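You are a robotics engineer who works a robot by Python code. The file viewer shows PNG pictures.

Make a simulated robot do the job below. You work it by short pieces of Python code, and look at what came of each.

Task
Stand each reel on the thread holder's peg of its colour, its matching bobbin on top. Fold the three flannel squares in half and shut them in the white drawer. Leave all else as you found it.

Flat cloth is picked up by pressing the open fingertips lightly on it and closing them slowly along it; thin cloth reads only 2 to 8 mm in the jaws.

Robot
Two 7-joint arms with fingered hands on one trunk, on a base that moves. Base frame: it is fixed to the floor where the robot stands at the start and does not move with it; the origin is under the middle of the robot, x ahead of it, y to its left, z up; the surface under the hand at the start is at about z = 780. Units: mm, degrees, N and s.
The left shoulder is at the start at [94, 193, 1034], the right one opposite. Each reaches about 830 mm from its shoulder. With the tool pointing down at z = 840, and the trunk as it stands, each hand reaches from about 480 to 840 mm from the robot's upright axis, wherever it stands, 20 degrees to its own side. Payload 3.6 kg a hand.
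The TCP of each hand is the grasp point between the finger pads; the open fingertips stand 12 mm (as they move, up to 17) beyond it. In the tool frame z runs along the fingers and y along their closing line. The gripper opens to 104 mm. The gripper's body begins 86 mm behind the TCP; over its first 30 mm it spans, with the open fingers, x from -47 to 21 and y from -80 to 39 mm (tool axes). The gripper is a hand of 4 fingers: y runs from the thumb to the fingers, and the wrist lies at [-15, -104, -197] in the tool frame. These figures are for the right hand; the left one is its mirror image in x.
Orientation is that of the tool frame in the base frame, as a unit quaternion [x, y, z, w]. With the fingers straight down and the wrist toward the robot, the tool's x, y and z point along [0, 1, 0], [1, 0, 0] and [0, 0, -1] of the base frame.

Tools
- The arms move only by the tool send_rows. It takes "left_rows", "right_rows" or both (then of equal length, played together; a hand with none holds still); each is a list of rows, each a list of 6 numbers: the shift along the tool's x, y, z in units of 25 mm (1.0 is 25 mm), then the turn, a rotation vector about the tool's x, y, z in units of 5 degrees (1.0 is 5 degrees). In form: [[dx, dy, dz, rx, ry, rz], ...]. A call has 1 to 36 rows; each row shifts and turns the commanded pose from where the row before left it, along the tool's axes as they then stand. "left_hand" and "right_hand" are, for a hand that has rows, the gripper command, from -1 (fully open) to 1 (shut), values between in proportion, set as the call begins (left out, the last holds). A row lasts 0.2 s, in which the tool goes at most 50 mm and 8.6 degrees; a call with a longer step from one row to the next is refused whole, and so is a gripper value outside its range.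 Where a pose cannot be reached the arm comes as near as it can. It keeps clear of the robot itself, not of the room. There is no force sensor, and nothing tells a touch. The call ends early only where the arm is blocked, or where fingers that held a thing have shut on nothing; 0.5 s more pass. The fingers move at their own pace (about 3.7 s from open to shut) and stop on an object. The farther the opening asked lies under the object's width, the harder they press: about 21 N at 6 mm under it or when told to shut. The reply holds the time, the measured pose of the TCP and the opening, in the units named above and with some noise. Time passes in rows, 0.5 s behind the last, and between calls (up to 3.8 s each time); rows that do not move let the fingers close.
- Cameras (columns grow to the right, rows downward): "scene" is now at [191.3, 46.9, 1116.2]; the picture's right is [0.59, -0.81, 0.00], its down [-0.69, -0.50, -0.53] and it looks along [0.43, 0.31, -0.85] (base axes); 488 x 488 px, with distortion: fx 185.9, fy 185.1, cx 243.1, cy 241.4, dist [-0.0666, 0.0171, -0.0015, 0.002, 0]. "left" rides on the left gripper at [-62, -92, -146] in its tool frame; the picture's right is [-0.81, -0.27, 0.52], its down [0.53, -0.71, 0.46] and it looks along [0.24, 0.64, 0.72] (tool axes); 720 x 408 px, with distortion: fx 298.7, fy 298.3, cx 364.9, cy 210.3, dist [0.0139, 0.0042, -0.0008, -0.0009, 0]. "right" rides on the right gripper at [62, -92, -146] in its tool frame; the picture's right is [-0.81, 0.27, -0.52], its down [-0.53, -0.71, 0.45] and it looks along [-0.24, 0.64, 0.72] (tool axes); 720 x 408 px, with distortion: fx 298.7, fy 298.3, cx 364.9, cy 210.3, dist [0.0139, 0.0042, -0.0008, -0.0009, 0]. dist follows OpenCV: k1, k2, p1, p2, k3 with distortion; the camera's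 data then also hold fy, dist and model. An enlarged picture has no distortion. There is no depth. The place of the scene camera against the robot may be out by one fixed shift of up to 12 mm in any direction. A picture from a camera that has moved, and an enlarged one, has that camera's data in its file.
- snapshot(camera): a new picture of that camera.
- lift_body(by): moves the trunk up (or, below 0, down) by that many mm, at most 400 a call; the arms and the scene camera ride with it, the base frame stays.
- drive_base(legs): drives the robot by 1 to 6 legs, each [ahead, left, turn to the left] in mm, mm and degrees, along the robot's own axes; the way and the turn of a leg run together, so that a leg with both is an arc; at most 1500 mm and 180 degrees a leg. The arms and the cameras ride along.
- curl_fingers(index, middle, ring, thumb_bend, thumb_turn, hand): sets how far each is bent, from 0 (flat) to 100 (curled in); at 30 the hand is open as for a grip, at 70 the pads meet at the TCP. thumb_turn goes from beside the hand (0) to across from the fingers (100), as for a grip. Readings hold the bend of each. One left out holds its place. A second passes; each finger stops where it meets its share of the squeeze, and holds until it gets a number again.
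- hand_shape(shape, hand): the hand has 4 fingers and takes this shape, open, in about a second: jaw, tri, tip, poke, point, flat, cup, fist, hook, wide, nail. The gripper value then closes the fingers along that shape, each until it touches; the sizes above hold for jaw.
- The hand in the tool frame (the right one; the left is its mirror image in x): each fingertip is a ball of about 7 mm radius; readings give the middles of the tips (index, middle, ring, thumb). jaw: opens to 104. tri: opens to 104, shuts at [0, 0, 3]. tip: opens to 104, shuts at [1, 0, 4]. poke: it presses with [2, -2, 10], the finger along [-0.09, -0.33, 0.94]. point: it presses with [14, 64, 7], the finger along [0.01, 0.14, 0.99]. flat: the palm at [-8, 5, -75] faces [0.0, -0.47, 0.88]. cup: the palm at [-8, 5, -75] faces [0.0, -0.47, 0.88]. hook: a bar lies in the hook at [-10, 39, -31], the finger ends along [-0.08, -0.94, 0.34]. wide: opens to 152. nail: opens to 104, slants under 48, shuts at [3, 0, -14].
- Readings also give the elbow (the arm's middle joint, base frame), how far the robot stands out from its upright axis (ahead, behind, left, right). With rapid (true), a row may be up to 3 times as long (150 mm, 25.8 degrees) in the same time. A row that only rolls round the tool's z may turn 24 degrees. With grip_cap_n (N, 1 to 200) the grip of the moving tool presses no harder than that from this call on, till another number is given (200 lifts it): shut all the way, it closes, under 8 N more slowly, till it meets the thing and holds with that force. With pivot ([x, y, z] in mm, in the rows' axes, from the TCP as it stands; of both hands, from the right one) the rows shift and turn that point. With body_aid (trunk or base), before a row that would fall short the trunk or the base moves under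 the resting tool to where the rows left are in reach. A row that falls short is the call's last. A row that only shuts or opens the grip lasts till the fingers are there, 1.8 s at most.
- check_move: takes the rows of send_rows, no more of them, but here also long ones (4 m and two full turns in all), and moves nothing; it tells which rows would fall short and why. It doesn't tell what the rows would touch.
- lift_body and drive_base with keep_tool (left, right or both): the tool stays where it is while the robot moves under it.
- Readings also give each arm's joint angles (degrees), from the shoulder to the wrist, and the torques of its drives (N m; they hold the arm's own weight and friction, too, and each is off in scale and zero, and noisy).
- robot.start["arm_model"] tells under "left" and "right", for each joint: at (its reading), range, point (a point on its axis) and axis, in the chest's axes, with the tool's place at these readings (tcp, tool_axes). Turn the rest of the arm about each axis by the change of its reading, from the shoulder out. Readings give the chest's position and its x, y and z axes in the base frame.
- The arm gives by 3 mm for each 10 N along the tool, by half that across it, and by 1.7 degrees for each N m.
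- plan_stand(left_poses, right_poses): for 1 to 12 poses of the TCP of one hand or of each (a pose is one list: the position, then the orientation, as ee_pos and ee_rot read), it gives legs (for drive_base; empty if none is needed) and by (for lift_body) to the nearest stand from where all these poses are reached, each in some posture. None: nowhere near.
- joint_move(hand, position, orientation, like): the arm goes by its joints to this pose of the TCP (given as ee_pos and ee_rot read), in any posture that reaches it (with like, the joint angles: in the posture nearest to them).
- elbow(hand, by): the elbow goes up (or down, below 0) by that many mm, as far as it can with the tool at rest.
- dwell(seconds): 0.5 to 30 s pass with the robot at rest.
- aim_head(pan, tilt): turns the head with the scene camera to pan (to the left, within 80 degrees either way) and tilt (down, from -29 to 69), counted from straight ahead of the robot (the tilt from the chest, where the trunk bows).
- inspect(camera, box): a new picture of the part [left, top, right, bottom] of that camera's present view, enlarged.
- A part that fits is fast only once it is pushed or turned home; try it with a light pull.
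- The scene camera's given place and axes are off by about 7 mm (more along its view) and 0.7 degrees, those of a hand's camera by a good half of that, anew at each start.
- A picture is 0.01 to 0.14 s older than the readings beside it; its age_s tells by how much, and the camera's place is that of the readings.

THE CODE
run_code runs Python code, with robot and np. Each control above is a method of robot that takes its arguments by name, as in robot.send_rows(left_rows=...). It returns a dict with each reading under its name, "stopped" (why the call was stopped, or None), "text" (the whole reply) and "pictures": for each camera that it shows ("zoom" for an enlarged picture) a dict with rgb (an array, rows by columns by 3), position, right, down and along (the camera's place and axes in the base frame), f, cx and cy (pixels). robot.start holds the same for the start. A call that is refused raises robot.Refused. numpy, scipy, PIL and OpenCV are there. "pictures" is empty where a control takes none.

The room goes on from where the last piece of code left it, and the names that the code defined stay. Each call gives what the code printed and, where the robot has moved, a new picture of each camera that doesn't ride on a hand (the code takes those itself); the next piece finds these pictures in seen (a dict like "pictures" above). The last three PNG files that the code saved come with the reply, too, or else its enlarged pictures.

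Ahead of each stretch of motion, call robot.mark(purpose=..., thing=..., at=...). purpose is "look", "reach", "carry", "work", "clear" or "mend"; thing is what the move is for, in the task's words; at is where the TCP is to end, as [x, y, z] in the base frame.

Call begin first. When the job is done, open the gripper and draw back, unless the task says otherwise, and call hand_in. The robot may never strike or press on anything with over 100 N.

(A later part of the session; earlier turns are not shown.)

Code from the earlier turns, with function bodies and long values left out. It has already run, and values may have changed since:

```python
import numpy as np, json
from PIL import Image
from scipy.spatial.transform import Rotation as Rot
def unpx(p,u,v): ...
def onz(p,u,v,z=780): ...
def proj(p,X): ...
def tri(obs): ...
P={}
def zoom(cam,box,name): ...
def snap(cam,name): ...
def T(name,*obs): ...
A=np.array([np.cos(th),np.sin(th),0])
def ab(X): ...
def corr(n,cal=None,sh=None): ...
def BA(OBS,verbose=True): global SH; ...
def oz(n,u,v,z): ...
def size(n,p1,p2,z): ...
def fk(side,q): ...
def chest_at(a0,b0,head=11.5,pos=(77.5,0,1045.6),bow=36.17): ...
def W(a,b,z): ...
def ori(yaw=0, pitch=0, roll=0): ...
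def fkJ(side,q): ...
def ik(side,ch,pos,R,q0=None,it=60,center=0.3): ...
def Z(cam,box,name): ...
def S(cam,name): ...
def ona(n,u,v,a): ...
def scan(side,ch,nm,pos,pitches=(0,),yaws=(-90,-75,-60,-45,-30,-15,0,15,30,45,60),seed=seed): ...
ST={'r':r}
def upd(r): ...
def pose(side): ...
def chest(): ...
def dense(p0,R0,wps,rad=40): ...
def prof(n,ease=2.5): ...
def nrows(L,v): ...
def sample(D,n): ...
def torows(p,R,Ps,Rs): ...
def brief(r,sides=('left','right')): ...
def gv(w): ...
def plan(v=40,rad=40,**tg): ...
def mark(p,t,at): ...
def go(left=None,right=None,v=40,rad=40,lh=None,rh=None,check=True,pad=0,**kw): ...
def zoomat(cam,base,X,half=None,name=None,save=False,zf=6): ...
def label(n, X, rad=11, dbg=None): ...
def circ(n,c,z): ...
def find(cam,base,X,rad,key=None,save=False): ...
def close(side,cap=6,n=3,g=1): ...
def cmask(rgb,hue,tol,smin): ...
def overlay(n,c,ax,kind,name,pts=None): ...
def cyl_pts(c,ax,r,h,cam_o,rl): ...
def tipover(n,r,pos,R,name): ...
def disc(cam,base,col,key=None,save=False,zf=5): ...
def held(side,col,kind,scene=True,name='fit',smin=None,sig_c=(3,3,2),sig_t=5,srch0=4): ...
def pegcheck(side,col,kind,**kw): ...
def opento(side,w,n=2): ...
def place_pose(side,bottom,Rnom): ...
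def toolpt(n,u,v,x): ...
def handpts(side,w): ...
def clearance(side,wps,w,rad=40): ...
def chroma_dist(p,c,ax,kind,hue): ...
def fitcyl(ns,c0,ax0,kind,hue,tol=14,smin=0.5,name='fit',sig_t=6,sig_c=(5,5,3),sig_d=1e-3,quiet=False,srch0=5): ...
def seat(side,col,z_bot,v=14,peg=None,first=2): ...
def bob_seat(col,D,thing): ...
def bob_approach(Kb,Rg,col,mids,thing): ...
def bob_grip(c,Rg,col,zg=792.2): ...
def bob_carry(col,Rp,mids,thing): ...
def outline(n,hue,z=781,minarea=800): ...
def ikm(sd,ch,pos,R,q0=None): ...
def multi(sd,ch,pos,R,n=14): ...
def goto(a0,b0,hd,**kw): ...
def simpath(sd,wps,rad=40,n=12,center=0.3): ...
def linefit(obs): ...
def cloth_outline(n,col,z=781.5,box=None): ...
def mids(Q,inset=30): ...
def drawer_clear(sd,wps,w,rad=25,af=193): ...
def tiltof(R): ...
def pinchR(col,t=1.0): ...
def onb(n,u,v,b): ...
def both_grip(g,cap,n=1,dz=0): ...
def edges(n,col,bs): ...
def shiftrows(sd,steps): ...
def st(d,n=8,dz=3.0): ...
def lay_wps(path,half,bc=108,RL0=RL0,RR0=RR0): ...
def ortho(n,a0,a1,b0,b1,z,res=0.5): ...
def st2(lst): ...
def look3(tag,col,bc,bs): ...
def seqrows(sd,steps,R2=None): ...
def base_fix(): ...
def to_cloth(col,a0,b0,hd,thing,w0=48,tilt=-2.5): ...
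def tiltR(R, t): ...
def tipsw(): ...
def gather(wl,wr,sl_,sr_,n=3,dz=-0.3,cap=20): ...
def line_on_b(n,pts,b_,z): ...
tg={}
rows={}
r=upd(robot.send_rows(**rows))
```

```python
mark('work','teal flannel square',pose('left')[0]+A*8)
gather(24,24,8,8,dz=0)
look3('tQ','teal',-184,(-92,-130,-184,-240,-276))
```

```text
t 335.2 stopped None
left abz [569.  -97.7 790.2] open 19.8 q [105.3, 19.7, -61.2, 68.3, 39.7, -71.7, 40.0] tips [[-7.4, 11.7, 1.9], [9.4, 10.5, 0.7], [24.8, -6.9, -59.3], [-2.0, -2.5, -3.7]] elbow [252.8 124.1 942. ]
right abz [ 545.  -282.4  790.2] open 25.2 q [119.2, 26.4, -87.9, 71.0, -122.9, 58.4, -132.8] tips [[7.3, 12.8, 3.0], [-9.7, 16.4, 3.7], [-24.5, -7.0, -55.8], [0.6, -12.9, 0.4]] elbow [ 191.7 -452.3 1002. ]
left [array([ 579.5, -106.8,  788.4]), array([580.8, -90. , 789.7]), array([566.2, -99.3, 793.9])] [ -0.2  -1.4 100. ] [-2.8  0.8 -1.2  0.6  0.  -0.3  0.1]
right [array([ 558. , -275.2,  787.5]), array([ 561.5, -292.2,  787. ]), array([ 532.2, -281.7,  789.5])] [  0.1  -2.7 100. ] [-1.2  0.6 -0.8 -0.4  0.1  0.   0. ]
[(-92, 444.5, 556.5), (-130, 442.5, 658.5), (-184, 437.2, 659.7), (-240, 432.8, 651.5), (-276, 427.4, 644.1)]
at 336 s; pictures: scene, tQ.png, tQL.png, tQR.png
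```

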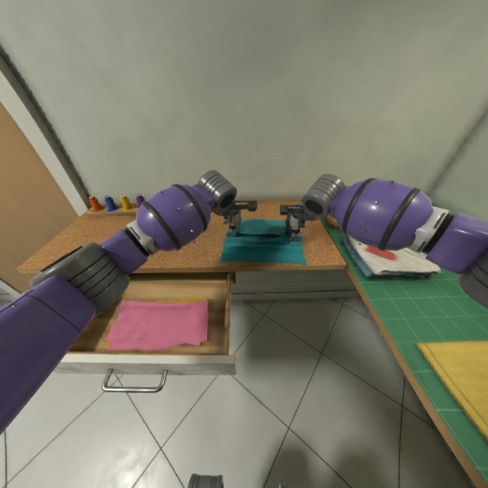

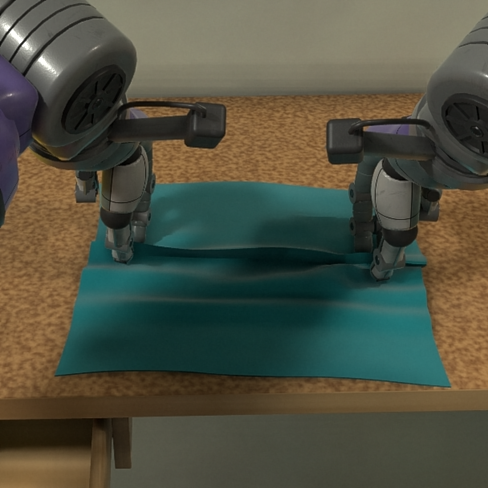

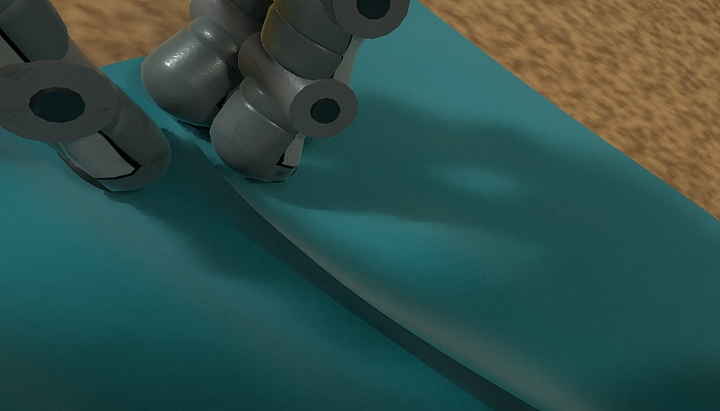

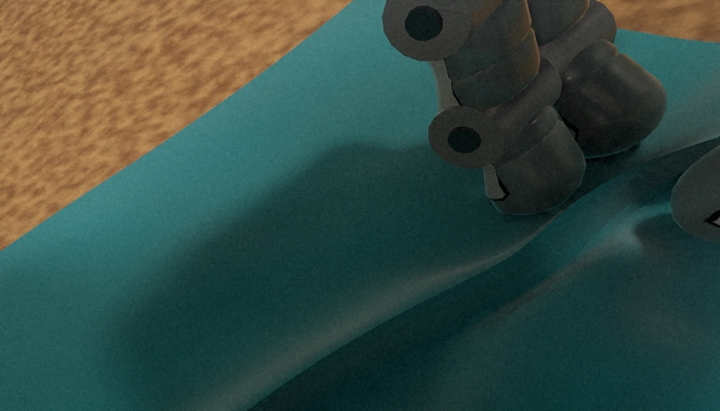

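```python
zoomat('scene','tQs',W(565,-82,788),zf=12,save=True,name='e1')
zoomat('scene','tQs',W(545,-290,788),zf=12,save=True,name='e2')
a=P['tQl']['rgb'];b=P['tQr']['rgb']
Image.fromarray(np.vstack([a,b])).save('both.png')
for z in(784,787,790,793,796):
    print(z,'L',line_on_b('tQ',[(150,246),(170,249),(200,251)],-125,z),line_on_b('tQL',[(235,190),(290,243),(350,290)],-125,z),
     'R',line_on_b('tQ',[(300,250),(330,252),(350,253)],-245,z),line_on_b('tQR',[(330,355),(430,300),(520,250)],-245,z))
```

```text
784 L (568.3, array([-114., -129., -152.])) (563.4, array([-108., -123., -137.])) R (559.5, array([-227., -249., -263.])) (553.6, array([-227., -247., -264.]))
787 L (564.3, array([-114., -129., -152.])) (561.5, array([-111., -125., -139.])) R (555.5, array([-226., -248., -262.])) (551.4, array([-225., -245., -261.]))
790 L (560.4, array([-114., -129., -151.])) (559.7, array([-113., -127., -141.])) R (551.5, array([-225., -247., -261.])) (549.3, array([-224., -243., -259.]))
793 L (556.4, array([-114., -129., -151.])) (557.8, array([-115., -129., -142.])) R (547.5, array([-224., -246., -260.])) (547.1, array([-222., -241., -257.]))
796 L (552.5, array([-114., -129., -151.])) (556.0, array([-117., -131., -144.])) R (543.5, array([-223., -245., -259.])) (544.9, array([-220., -239., -254.]))
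at 336 s; pictures: e1.png, e2.png, both.png
```

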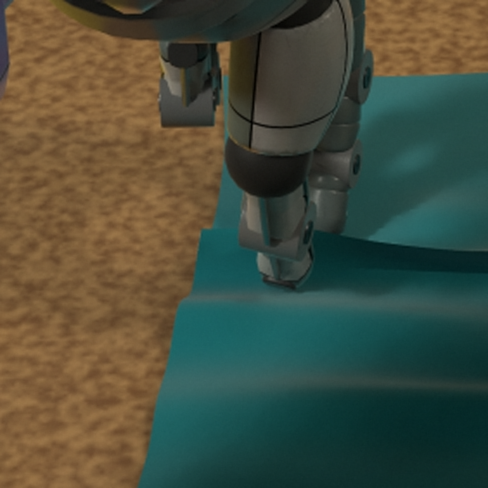

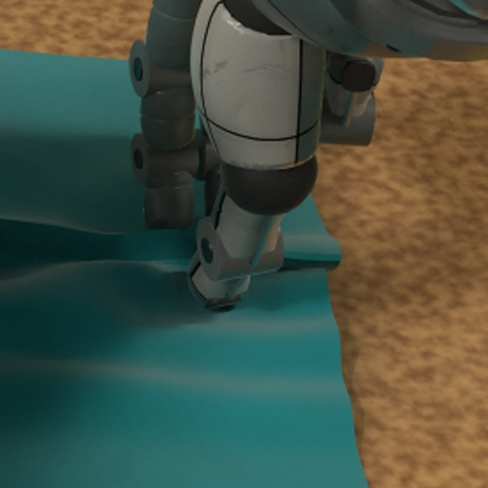

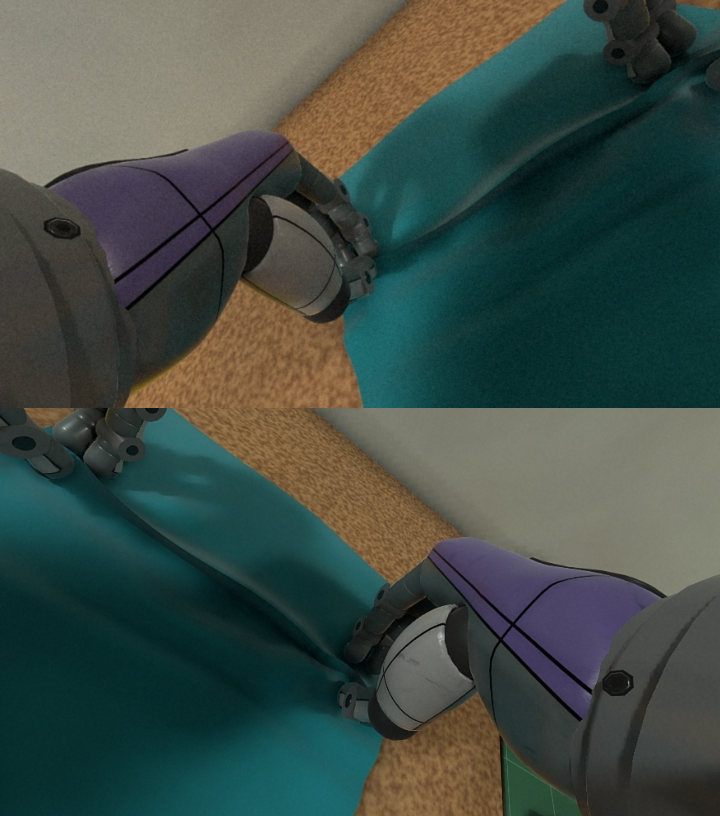

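```python
r=both_grip(1,9,dz=0.5);tipsw()
look3('tR','teal',-184,(-92,-130,-184,-240,-276))
```

```text
t 336.7 stopped None
left abz [568.6 -97.7 790.8] open 8.3 q [105.2, 19.8, -61.2, 68.5, 39.6, -71.7, 40.1] tips [[-7.8, 8.1, 3.3], [8.7, 8.2, 2.3], [24.4, -5.1, -64.2], [-0.7, -6.1, 1.6]] elbow [251.8 124.3 942. ]
right abz [ 544.9 -282.5  790.2] open 13.0 q [119.1, 26.4, -88.0, 71.1, -123.1, 58.2, -132.6] tips [[8.0, 8.8, 1.8], [-8.8, 8.6, 1.2], [-25.3, -5.2, -64.2], [1.4, -4.7, -0.4]] elbow [ 191.7 -452.3 1002. ]
left [array([ 575.5, -106.7,  787.6]), array([578.1, -90.4, 788.7]), array([562.5, -97.5, 789.1])] [ -0.2  -1.7 100. ] [-3.9  0.2 -1.3 -0.2  0.3 -0.5  0. ]
right [array([ 553.8, -274.6,  788.7]), array([ 553.5, -291.4,  789.3]), array([ 540.2, -281.1,  790.4])] [ 0.2 -3.3 99.9] [-1.3  0.3 -0.8  0.   0.2  0.3 -0.1]
[(-92, 446.3, 562.5), (-130, 443.3, 656.8), (-184, 437.2, 657.9), (-240, 432.8, 651.3), (-276, 426.5, 643.9)]
at 337 s; pictures: scene, tR.png, tRL.png, tRR.png
```

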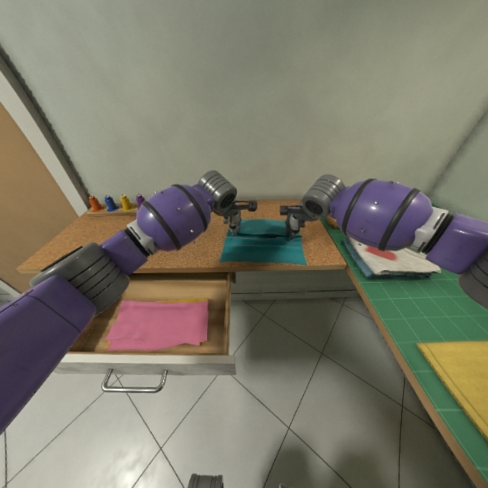

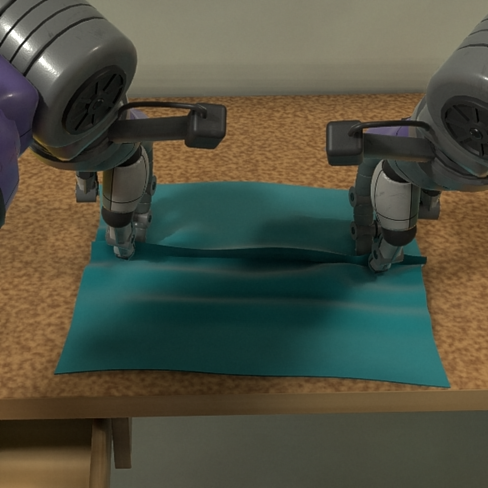

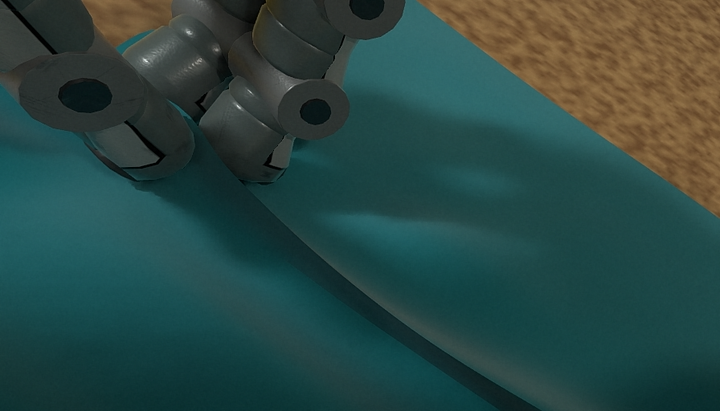

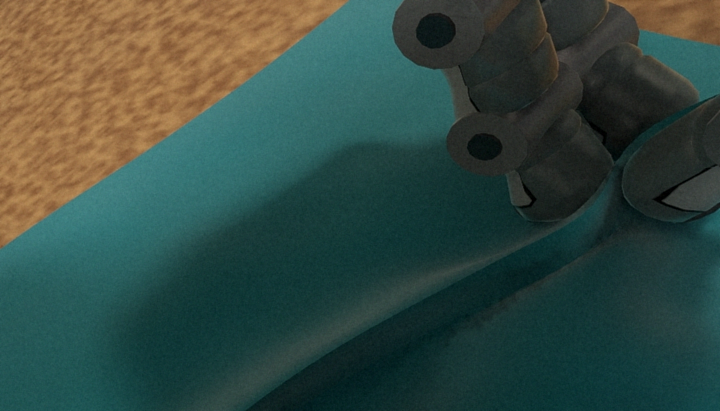

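```python
mark('carry','teal flannel square',pose('left')[0]+np.array([0,0,30]))
stp=st2([(0,0),(0,0),(0,2),(0,3),(0,5),(0,7),(0,7),(0,6)])
r=upd(robot.send_rows(left_rows=seqrows('left',stp),right_rows=seqrows('right',stp)));brief(r);tipsw()
look3('tS','teal',-184,(-92,-130,-184,-240,-276))
```

```text
t 338.7 stopped None
left abz [568.2 -98.  819.3] open 3.8 q [107.6, 19.8, -59.9, 69.3, 40.9, -75.0, 39.2] tips [[-7.9, 7.0, 2.7], [8.8, 6.3, 3.4], [24.7, -4.2, -65.7], [-0.6, -6.0, 2.6]] elbow [255.8 123.5 954. ]
right abz [ 544.9 -283.   818.3] open 8.3 q [121.7, 26.8, -86.9, 71.9, -121.0, 60.9, -133.8] tips [[8.6, 6.9, 2.8], [-9.4, 7.1, 1.6], [-24.9, -4.1, -66.0], [1.0, -6.5, 0.6]] elbow [ 191.3 -454.3 1015. ]
left [array([ 573.9, -106.9,  816.7]), array([575.8, -90.3, 816. ]), array([562.2, -97.7, 816.6])] [ -0.1  -1.6 100. ] [-0.2  0.7  0.1  0.4 -0.1 -0.1 -0. ]
right [array([ 552. , -274.5,  815.7]), array([ 552. , -292.5,  816.9]), array([ 538.4, -282. ,  817.5])] [  0.1  -3.  100. ] [ 0.5 -0.2  0.  -0.4  0.1  0.1 -0.1]
[(-92, 452.7, 599.4), (-130, 449.6, 650.5), (-184, 441.6, 650.1), (-240, 435.4, 642.0), (-276, 428.2, 636.3)]
at 339 s; pictures: scene, tS.png, tSL.png, tSR.png
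```

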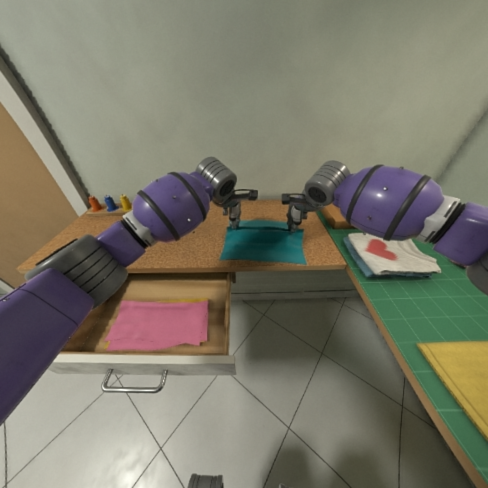

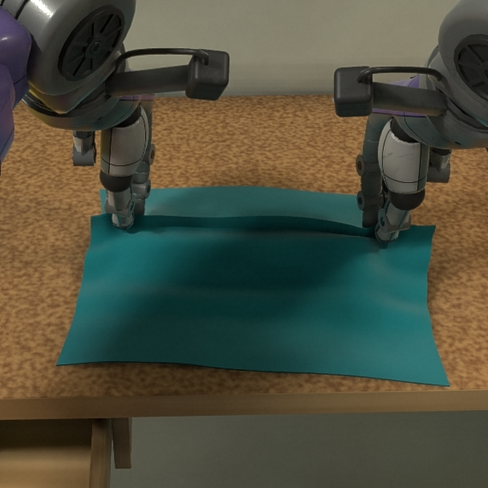

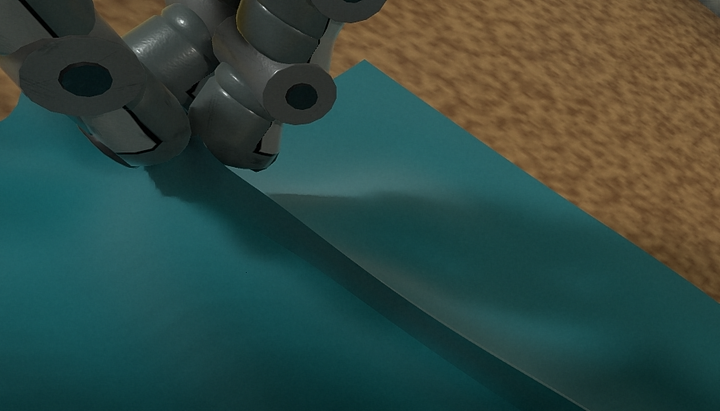

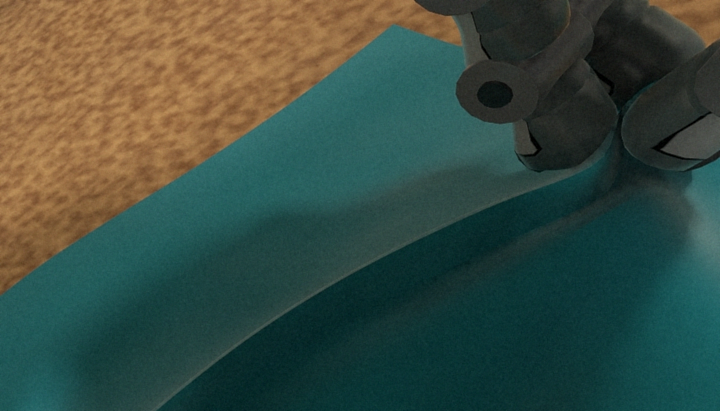

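```python
half=93;bc=-213
path=[(402,932),(402,866),(455,854),(572,799)]
w=lay_wps(path,half,bc)
w['left']=[(W(560,-100,895),pose('left')[1])]+w['left'];w['right']=[(W(545,-285.5,895),pose('right')[1])]+w['right']
mark('mend','teal flannel square',w['left'][-1][0])
w1={k:v_[:2] for k,v_ in w.items()};w2={k:v_[2:] for k,v_ in w.items()}
print(robot.check_move(**plan(40,18,**w))['text'][:300])
r=go(**w1,v=24,rad=25)
S('scene','tTs');S('left','tTl');S('right','tTr')
zoomat('scene','tTs',W(402,-213,860),zf=2.8,save=True,name='tT')
Image.fromarray(np.vstack([P['tTl']['rgb'],P['tTr']['rgb']])).save('both.png')
```

```text
every row is in reach
left fingertips at the last pose, as now bent (base frame): [[592.0, -11.0, 796.0], [589.0, 5.0, 796.0], [577.0, 21.0, 865.0], [579.0, -5.0, 797.0]]
right fingertips at the last pose, as now bent (base frame): [[626.0, -176.0, 796.0], [630.0, -192.0, 797.0], [624.0, -211.0, 865
t 341.7 stopped None
left abz [ 402.  -120.2  930.8] open 3.8 q [118.0, 27.8, -63.1, 110.0, 53.0, -104.4, 68.8] tips [[-7.9, 7.0, 2.7], [8.8, 6.3, 3.4], [24.7, -4.2, -65.7], [-0.6, -6.0, 2.6]] elbow [ 255.9  164.3 1009. ]
right abz [ 401.4 -305.7  931.8] open 8.1 q [133.4, 48.7, -82.2, 109.5, -109.6, 76.9, -128.5] tips [[8.6, 6.9, 2.8], [-9.4, 7.1, 1.6], [-24.9, -4.1, -66.0], [1.0, -6.5, 0.6]] elbow [ 115.3 -547.  1070. ]
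at 343 s; pictures: scene, tTr.png, tT.png, both.png
```

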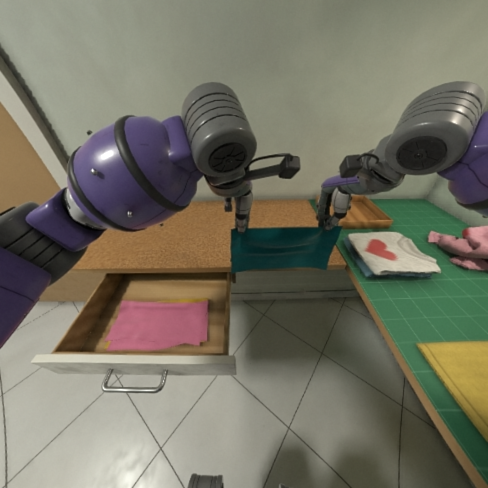

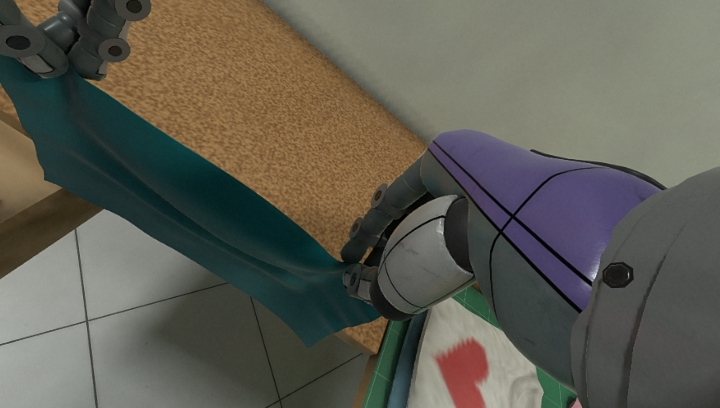

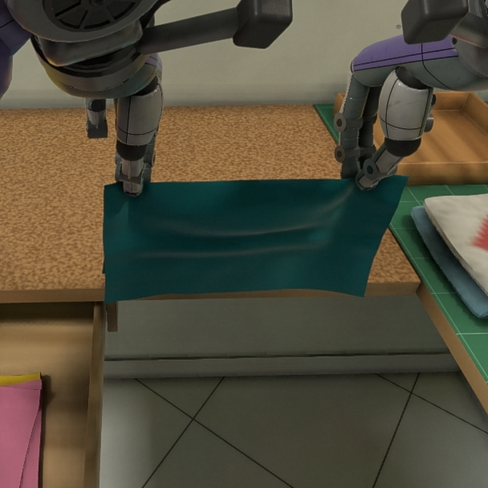

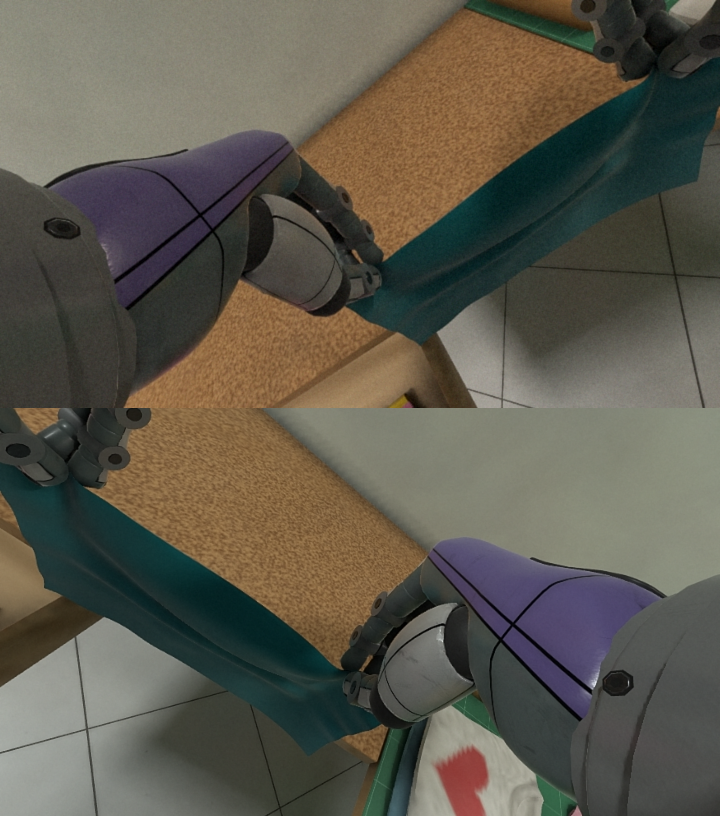

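```python
X,e_=tri([(corr('tT'),105,302),(corr('tTl'),421,346),(corr('tTr'),45,180)]);print('near L',ab(X),e_)
X,e_=tri([(corr('tT'),363,297),(corr('tTl'),699,181),(corr('tTr'),308,347)]);print('near R',ab(X),e_)
print('far L',ab(ona('tT',103,272,405)),'topL',ab(ona('tT',105,186,402)),'topR',ab(ona('tT',406,176,402)))
zoomat('scene','tTs',W(402,-95,850),zf=7,save=True,name='e1')
zoomat('scene','tTs',W(402,-320,850),zf=7,save=True,name='e2')
```

```text
near L [389.2 -90.8 795.4] [1.7, 2.7, 1.8]
near R [ 381.8 -333.3  805.1] [1.7, 2.6, 2.2]
far L [405.  -88.5 821.6] topL [402.  -95.5 923.7] topR [ 402.  -339.8  927.5]
at 343 s; pictures: e1.png, e2.png
```

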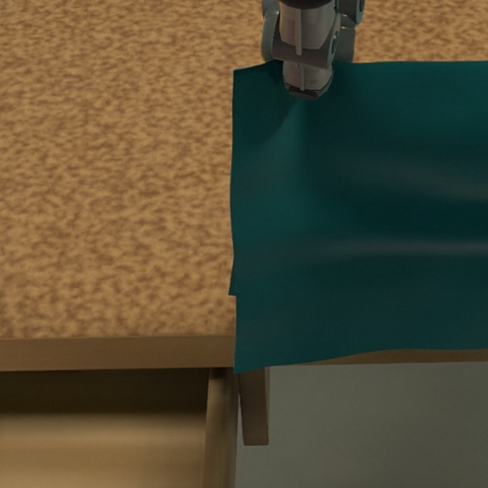

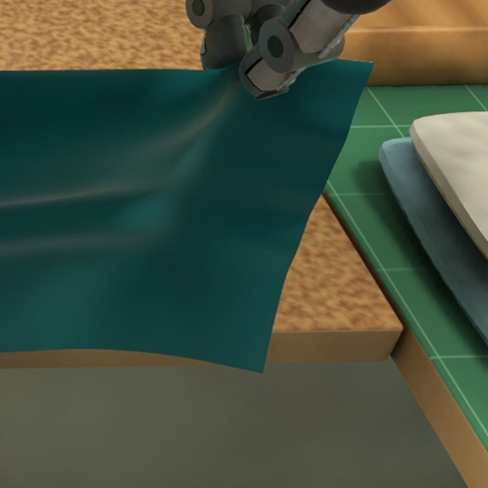

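```python
r=go(**w2,v=21,rad=18);tipsw()
look3('tU','teal',-213,(-100,-130,-213,-290,-320))
```

```text
t 346.1 stopped None
left abz [ 572.2 -119.   800.1] open 3.8 q [110.8, 16.4, -68.4, 63.5, 42.8, -71.9, 46.8] tips [[-7.9, 7.0, 2.7], [8.8, 6.3, 3.4], [24.7, -4.2, -65.7], [-0.6, -6.0, 2.6]] elbow [260.8 103.1 966. ]
right abz [ 571.  -305.7  798.5] open 7.9 q [120.1, 22.8, -86.0, 56.2, -111.1, 54.9, -152.8] tips [[8.6, 6.9, 2.8], [-9.4, 7.1, 1.6], [-24.9, -4.1, -66.0], [1.0, -6.5, 0.6]] elbow [ 200.4 -434.7 1008. ]
left [array([ 578.5, -127.4,  797.4]), array([ 579.2, -110.7,  796.7]), array([ 566.1, -119.1,  797.5])] [  0.   0. 100.] [-0.3  0.7 -0.2 -0.3 -0.2 -0.1 -0. ]
right [array([ 577.1, -296.5,  795.7]), array([ 578.9, -314.4,  796.8]), array([ 564.5, -305.2,  798. ])] [ -0.4   0.8 100. ] [ 0.9  0.5 -1.  -0.   0.1 -0.1  0. ]
[(-100, 448.9, 594.0), (-130, 453.3, 593.1), (-213, 453.3, 587.6), (-290, 450.8, 588.8), (-320, 447.1, 586.3)]
at 346 s; pictures: scene, tU.png, tUL.png, tUR.png
```

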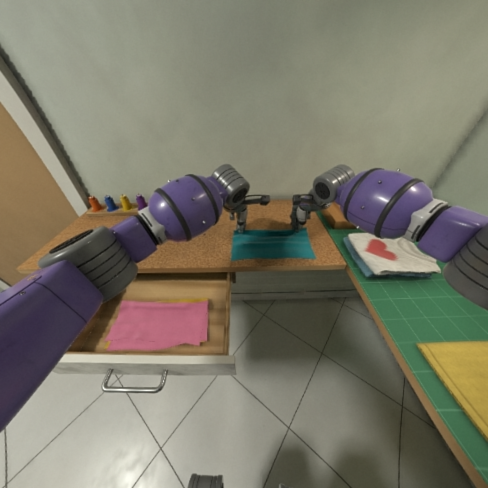

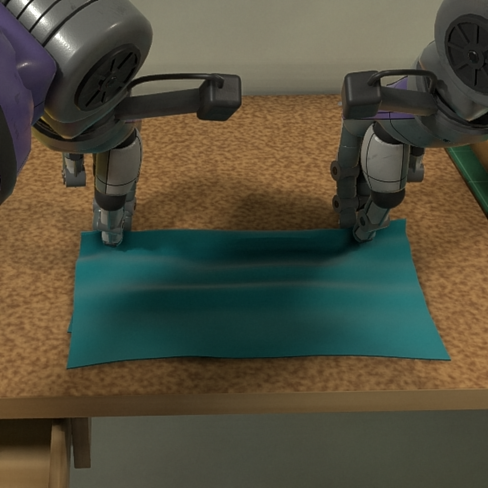

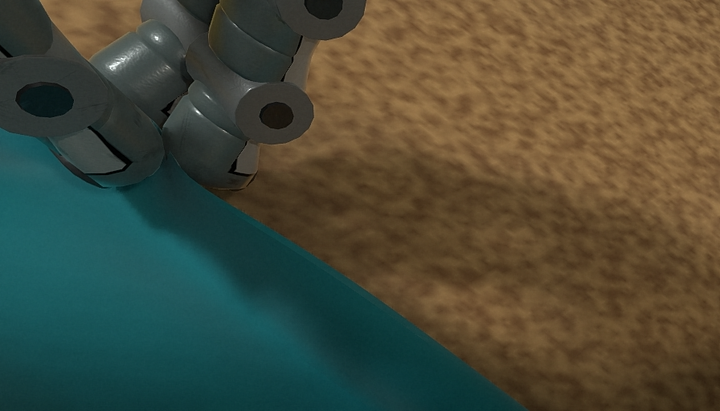

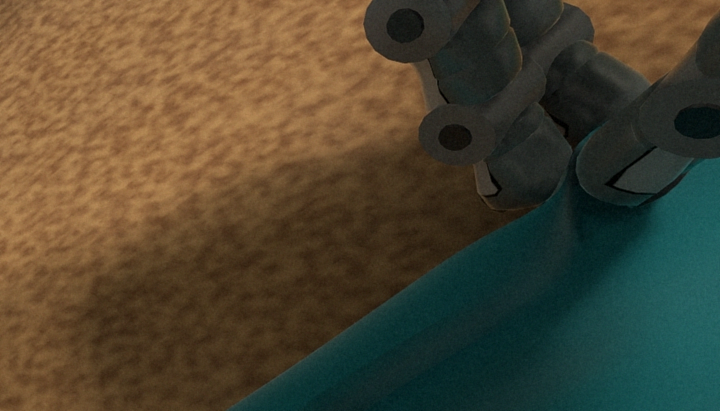

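```python
print('bottom corner',ab(oz('tU',68,333,781)),'top corner',ab(oz('tU',67,368,784)))
r=both_grip(gv(27),20,n=2,dz=-1);tipsw()
look3('tV','teal',-213,(-100,-130,-213,-290,-320))
```

```text
bottom corner [479.  -85.5 781. ] top corner [443.2 -86.  784. ]
t 347.0 stopped None
left abz [ 572.1 -119.8  800.8] open 26.8 q [110.9, 16.3, -68.4, 63.6, 42.7, -72.0, 46.9] tips [[-8.6, 20.8, 4.2], [8.8, 21.6, 4.4], [25.1, -6.9, -56.3], [-0.3, -21.1, 2.5]] elbow [261.8 102.9 966. ]
right abz [ 571.2 -305.8  799.6] open 26.3 q [120.2, 22.9, -86.0, 56.3, -111.2, 54.9, -152.6] tips [[9.4, 20.1, 3.5], [-9.0, 20.4, 4.4], [-25.5, -7.1, -56.1], [-0.3, -19.9, 3.3]] elbow [ 200.4 -434.7 1008. ]
left [array([ 592.1, -130. ,  796.7]), array([ 594.4, -112.8,  796.5]), array([ 551.1, -118.3,  798.2])] [  0.   -0.3 100. ] [ 0.4 -0.6 -0.2 -0.5 -0.1 -0.1  0. ]
right [array([ 590.4, -294.7,  796. ]), array([ 592.3, -313. ,  795. ]), array([ 551.4, -307.8,  796.4])] [ -0.2   0.7 100. ] [ 0.8  0.  -0.5 -0.2  0.2 -0.1 -0. ]
[(-100, 448.8, 594.2), (-130, 453.4, 594.4), (-213, 452.5, 581.1), (-290, 450.8, 590.0), (-320, 447.1, 565.7)]
at 347 s; pictures: scene, tV.png, tVL.png, tVR.png
```

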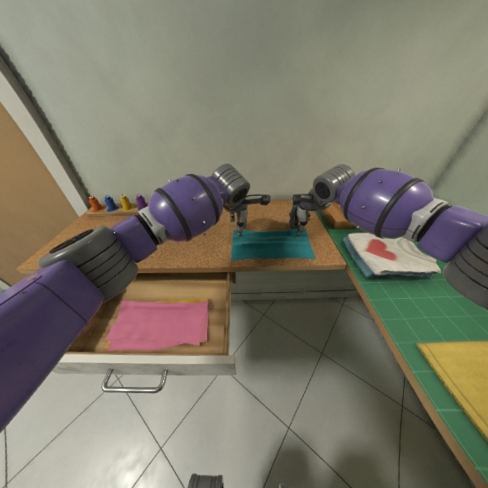

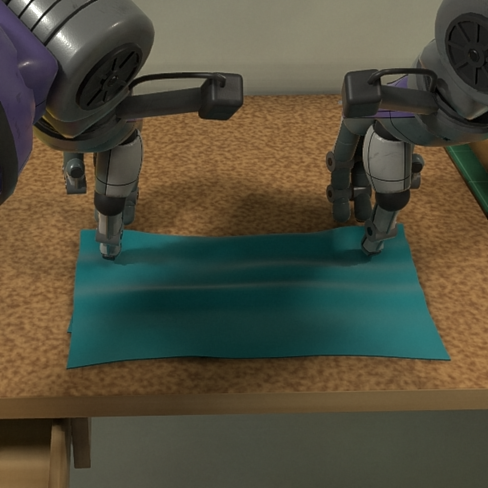

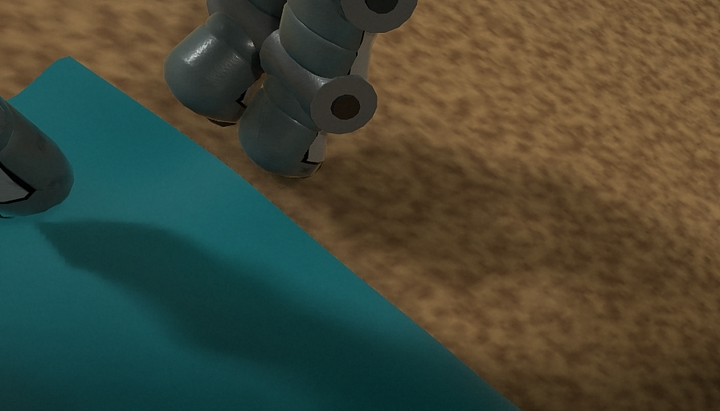

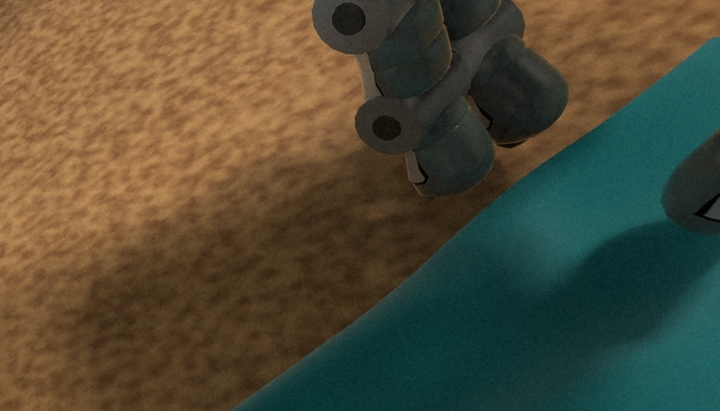

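```python
X,e_=tri([(corr('tV'),80,230),(corr('tVL'),68,56)]);print('fold L corner',ab(X),e_)
X,e_=tri([(corr('tV'),402,224),(corr('tVR'),714,38)]);print('fold R corner',ab(X),e_)
for z in(784,787,790,793,796):
    print(z,'L',line_on_b('tV',[(90,230),(130,230),(150,232)],-120,z),line_on_b('tVL',[(140,105),(230,165),(290,220)],-120,z),
     'R',line_on_b('tV',[(335,228),(355,226),(395,224)],-305,z),line_on_b('tVR',[(490,205),(570,148),(640,95)],-305,z))
```

```text
fold L corner [580.3 -92.6 792.5] [0.2, 0.2]
fold R corner [ 576.1 -337.   796.2] [1.0, 1.0]
784 L (590.7, array([-100., -131., -146.])) (586.2, array([ -99., -119., -135.])) R (589.4, array([-290., -306., -338.])) (583.5, array([-300., -318., -335.]))
787 L (586.6, array([-100., -131., -146.])) (584.3, array([-102., -121., -137.])) R (585.4, array([-289., -305., -336.])) (581.6, array([-298., -316., -332.]))
790 L (582.4, array([-100., -131., -146.])) (582.4, array([-105., -123., -140.])) R (581.4, array([-287., -303., -334.])) (579.6, array([-295., -313., -329.]))
793 L (578.3, array([-100., -130., -145.])) (580.4, array([-108., -126., -142.])) R (577.4, array([-286., -302., -333.])) (577.6, array([-293., -311., -326.]))
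796 L (574.2, array([-100., -130., -145.])) (578.5, array([-110., -128., -144.])) R (573.4, array([-284., -300., -331.])) (575.7, array([-291., -308., -323.]))
at 347 s; pictures: none, as the robot has not moved
```

```python
rows={}
for sd,a_,b_,yw in(('left',578,-120,-5),('right',575.5,-306,5)):
    p,R=pose(sd);R2=ori(yw,0,2.5)
    rows[sd+'_rows']=torows(p,R,[W(a_-1.5,b_,801.5),W(a_,b_,799),W(a_,b_,794.5),W(a_,b_,790.7)],[R2]*4)
mark('reach','teal flannel square',W(578,-120,792))
tq0={sd:np.array(ST['r'][sd+'_joint torques']) for sd in('left','right')}
r=upd(robot.send_rows(**rows));brief(r);tipsw()
look3('tW','teal',-213,(-100,-130,-213,-290,-320))
```

```text
t 348.1 stopped None
left abz [ 579.  -120.2  792.4] open 28.4 q [111.4, 13.4, -67.8, 56.3, 44.9, -70.8, 42.5] tips [[-8.6, 20.8, 4.2], [8.8, 21.6, 4.4], [25.0, -7.4, -54.4], [-0.3, -21.1, 2.5]] elbow [262.7  87.4 969. ]
right abz [ 576.2 -305.9  792.1] open 27.5 q [119.8, 19.7, -85.6, 49.8, -108.7, 55.5, -157.0] tips [[9.4, 20.1, 3.5], [-9.0, 20.4, 4.4], [-24.7, -7.2, -55.9], [-0.3, -19.9, 3.3]] elbow [ 206.7 -418.6 1006. ]
left [array([ 598.7, -130.6,  787.3]), array([ 601. , -113.3,  787.1]), array([ 557.8, -118.7,  790.8])] [-0.2  4.2 99.9] [-3.6  0.8 -1.5  0.   0.2 -0.3  0. ]
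right [array([ 595.2, -294.8,  787.8]), array([ 597.1, -313.1,  786.8]), array([ 556.3, -307.9,  789.6])] [-0.2  4.1 99.9] [-1.8 -0.8 -1.1 -0.1  0.1  0.2 -0.1]
[(-100, 448.9, 595.7), (-130, 453.3, 596.1), (-213, 452.4, 581.3), (-290, 450.9, 590.3), (-320, 447.1, 571.0)]
at 348 s; pictures: scene, tW.png, tWL.png, tWR.png
```

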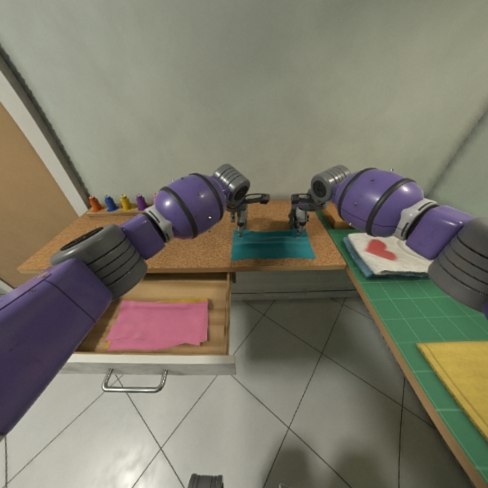

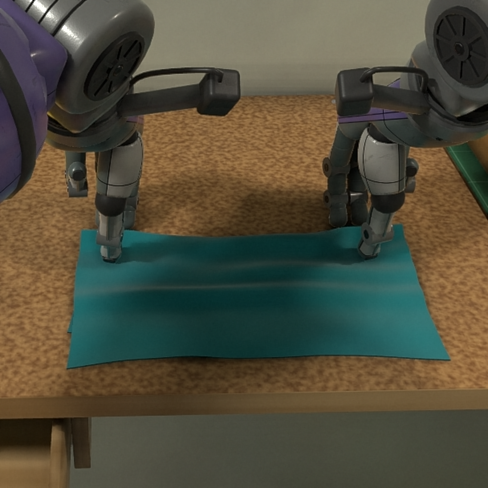

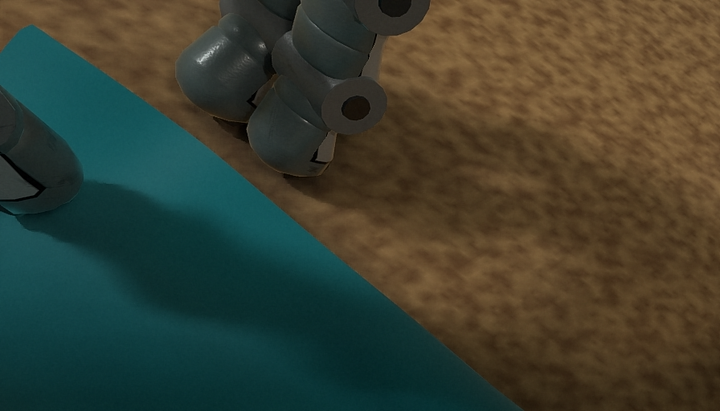

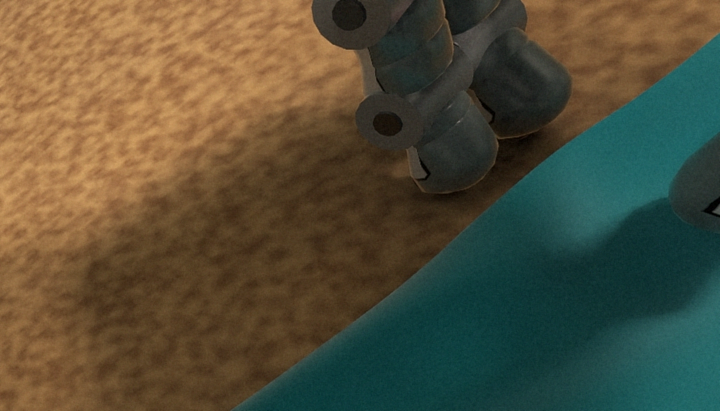

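```python
mark('work','teal flannel square',pose('left')[0])
r=both_grip(1,9);tipsw()
look3('tX','teal',-213,(-100,-130,-213,-290,-320))
```

```text
t 350.4 stopped None
left abz [ 577.8 -120.9  793. ] open 0.0 q [111.5, 13.3, -67.8, 56.3, 45.1, -70.9, 42.4] tips [[-7.9, 2.6, 4.4], [8.0, 2.5, 4.4], [25.1, -6.9, -61.9], [0.4, -9.2, 4.2]] elbow [263.5  86.2 969. ]
right abz [ 575.1 -304.9  792.8] open 0.0 q [119.9, 19.6, -85.5, 49.9, -108.6, 55.7, -157.0] tips [[7.2, 3.2, 3.7], [-10.2, 2.2, 4.6], [-24.7, -6.5, -61.5], [-1.6, -8.5, 4.3]] elbow [ 206.7 -418.6 1006. ]
left [array([ 579.5, -129. ,  788.5]), array([ 580.8, -113.2,  788.5]), array([ 568.5, -119.7,  789.2])] [-0.1  4.4 99.9] [-3.   0.9 -1.7 -0.7 -0.2 -0.2 -0.1]
right [array([ 577.5, -297.4,  789. ]), array([ 577.9, -314.8,  788.1]), array([ 566.6, -307.2,  788.9])] [-0.2  4.4 99.9] [-1.8  0.1 -1.6 -0.4 -0.2  0.2 -0.1]
[(-100, 453.3, 586.6), (-130, 457.7, 585.5), (-213, 455.1, 585.2), (-290, 452.6, 581.2), (-320, 448.9, 584.0)]
at 350 s; pictures: scene, tX.png, tXL.png, tXR.png
```

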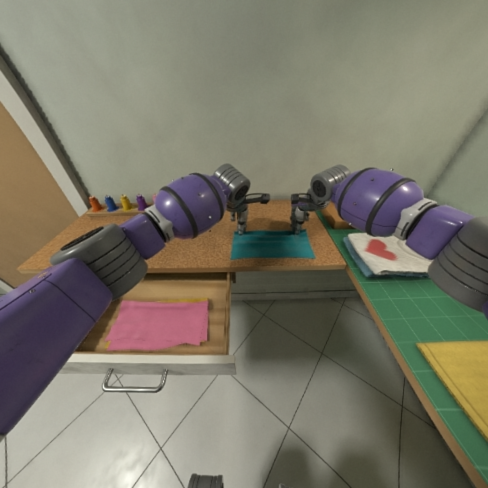

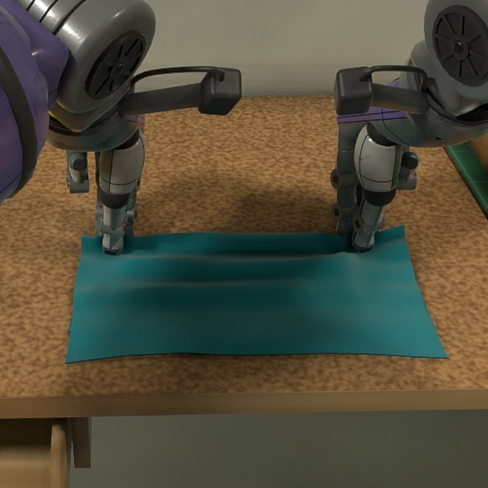

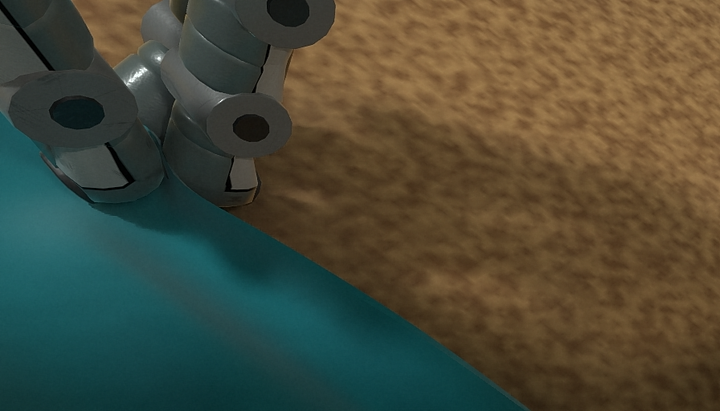

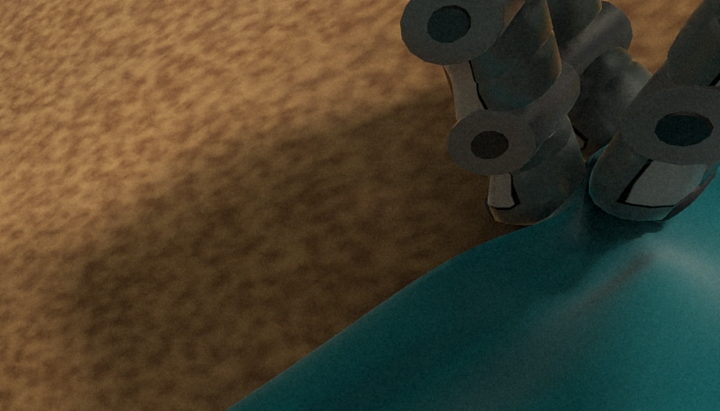

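```python
zoomat('scene','tXs',W(490,-95,784),zf=12,save=True,name='e1')
zoomat('scene','tXs',W(490,-325,784),zf=12,save=True,name='e2')
Image.fromarray(np.vstack([P['tXl']['rgb'],P['tXr']['rgb']])).save('both.png')
```

```text
at 350 s; pictures: e1.png, e2.png, both.png
```

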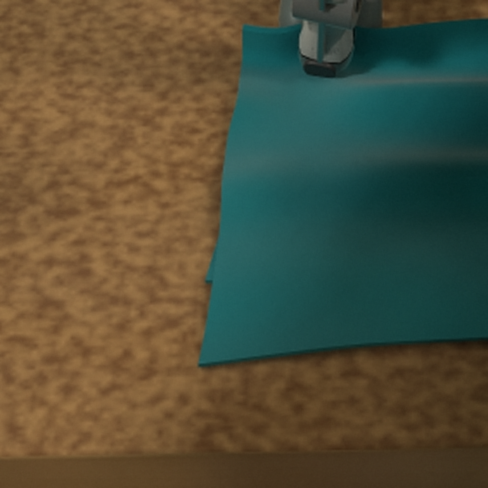

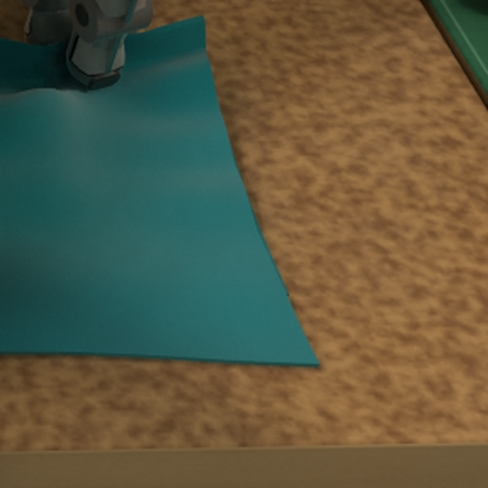

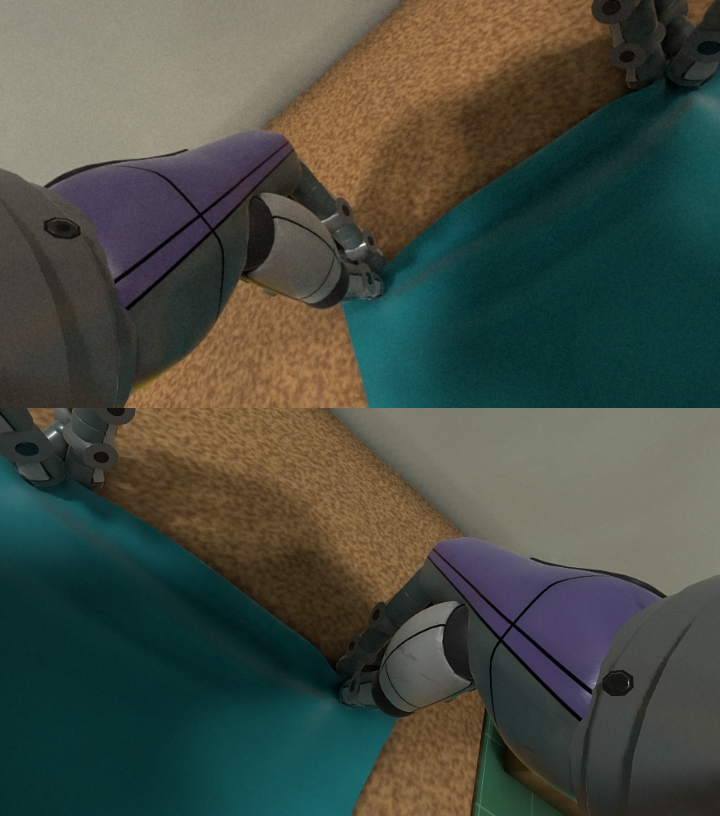

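```python
print('L bottom',ab(oz('e1',207,281,781.5)),'top',ab(oz('e1',199,365,781.5)))
print('R bottom',ab(oz('e2',288,294,781.5)),'top',ab(oz('e2',319,366,781.5)))
```

```text
L bottom [479.7 -85.4 781.5] top [449.9 -84.3 781.5]
R bottom [ 472.5 -333.   781.5] top [ 446.5 -332.5  781.5]
at 350 s; pictures: none, as the robot has not moved
```

```python
tt=np.array([0,-20.6,3.0]);tg={}
for sd,(a_,b_,yw) in dict(left=(549,-119,-5),right=(547,-307.5,5)).items():
    p,R=pose(sd);R2=ori(yw,0,-7);o_=R2@tt
    tg[sd]=[(p+np.array([0,0,12]),R),(W(a_,b_,803)-o_,R2),(W(a_,b_,790.0)-o_,R2)]
mark('mend','teal flannel square',tg['left'][-1][0])
r=go(**tg,v=7,rad=5,lh=gv(27),rh=gv(27),grip_cap_n=20);tipsw()
def corners(tag):
    S('scene',tag+'s')
    zoomat('scene',tag+'s',W(530,-95,784),zf=9,save=True,name='e1');zoomat('scene',tag+'s',W(530,-325,784),zf=9,save=True,name='e2')
    zoomat('scene',tag+'s',W(562,-213,790),zf=4.5,save=False,name=tag);edges(tag,'teal',(-100,-130,-213,-290,-320))
corners('tY')
```

```text
t 353.3 stopped None
left abz [ 569.2 -120.2  795.6] open 26.8 q [108.9, 20.3, -71.3, 72.5, 36.3, -68.8, 54.4] tips [[-8.8, 20.8, 3.9], [8.7, 21.3, 4.5], [25.3, -6.7, -54.9], [-0.8, -21.5, 2.7]] elbow [256.  124.5 955. ]
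right abz [ 567.1 -307.   795.5] open 26.8 q [118.4, 29.0, -87.5, 68.4, -122.0, 48.9, -141.4] tips [[7.6, 21.0, 4.1], [-9.0, 20.0, 4.3], [-24.4, -6.4, -55.8], [0.3, -20.9, 3.1]] elbow [ 184. -465.  999.]
left [array([ 589.4, -130.8,  794.2]), array([ 591.5, -113.4,  793.7]), array([ 548.1, -119.2,  790.4])] [  0.1 -11.9  99.3] [-4.5  0.5 -0.6 -1.1  0.1 -0.3 -0.1]
right [array([ 587.7, -297.6,  794.1]), array([ 588.2, -314.2,  793.8]), array([ 546.8, -308.5,  789.8])] [  0.7 -12.7  99.2] [-2.1  0.3 -0.3  0.1  0.   0.3 -0.1]
[(-100, 455.3, 596.0), (-130, 458.9, 590.9), (-213, 456.2, 584.0), (-290, 454.6, 589.2), (-320, 450.9, 594.9)]
at 353 s; pictures: scene, tYs.png, e1.png, e2.png
```

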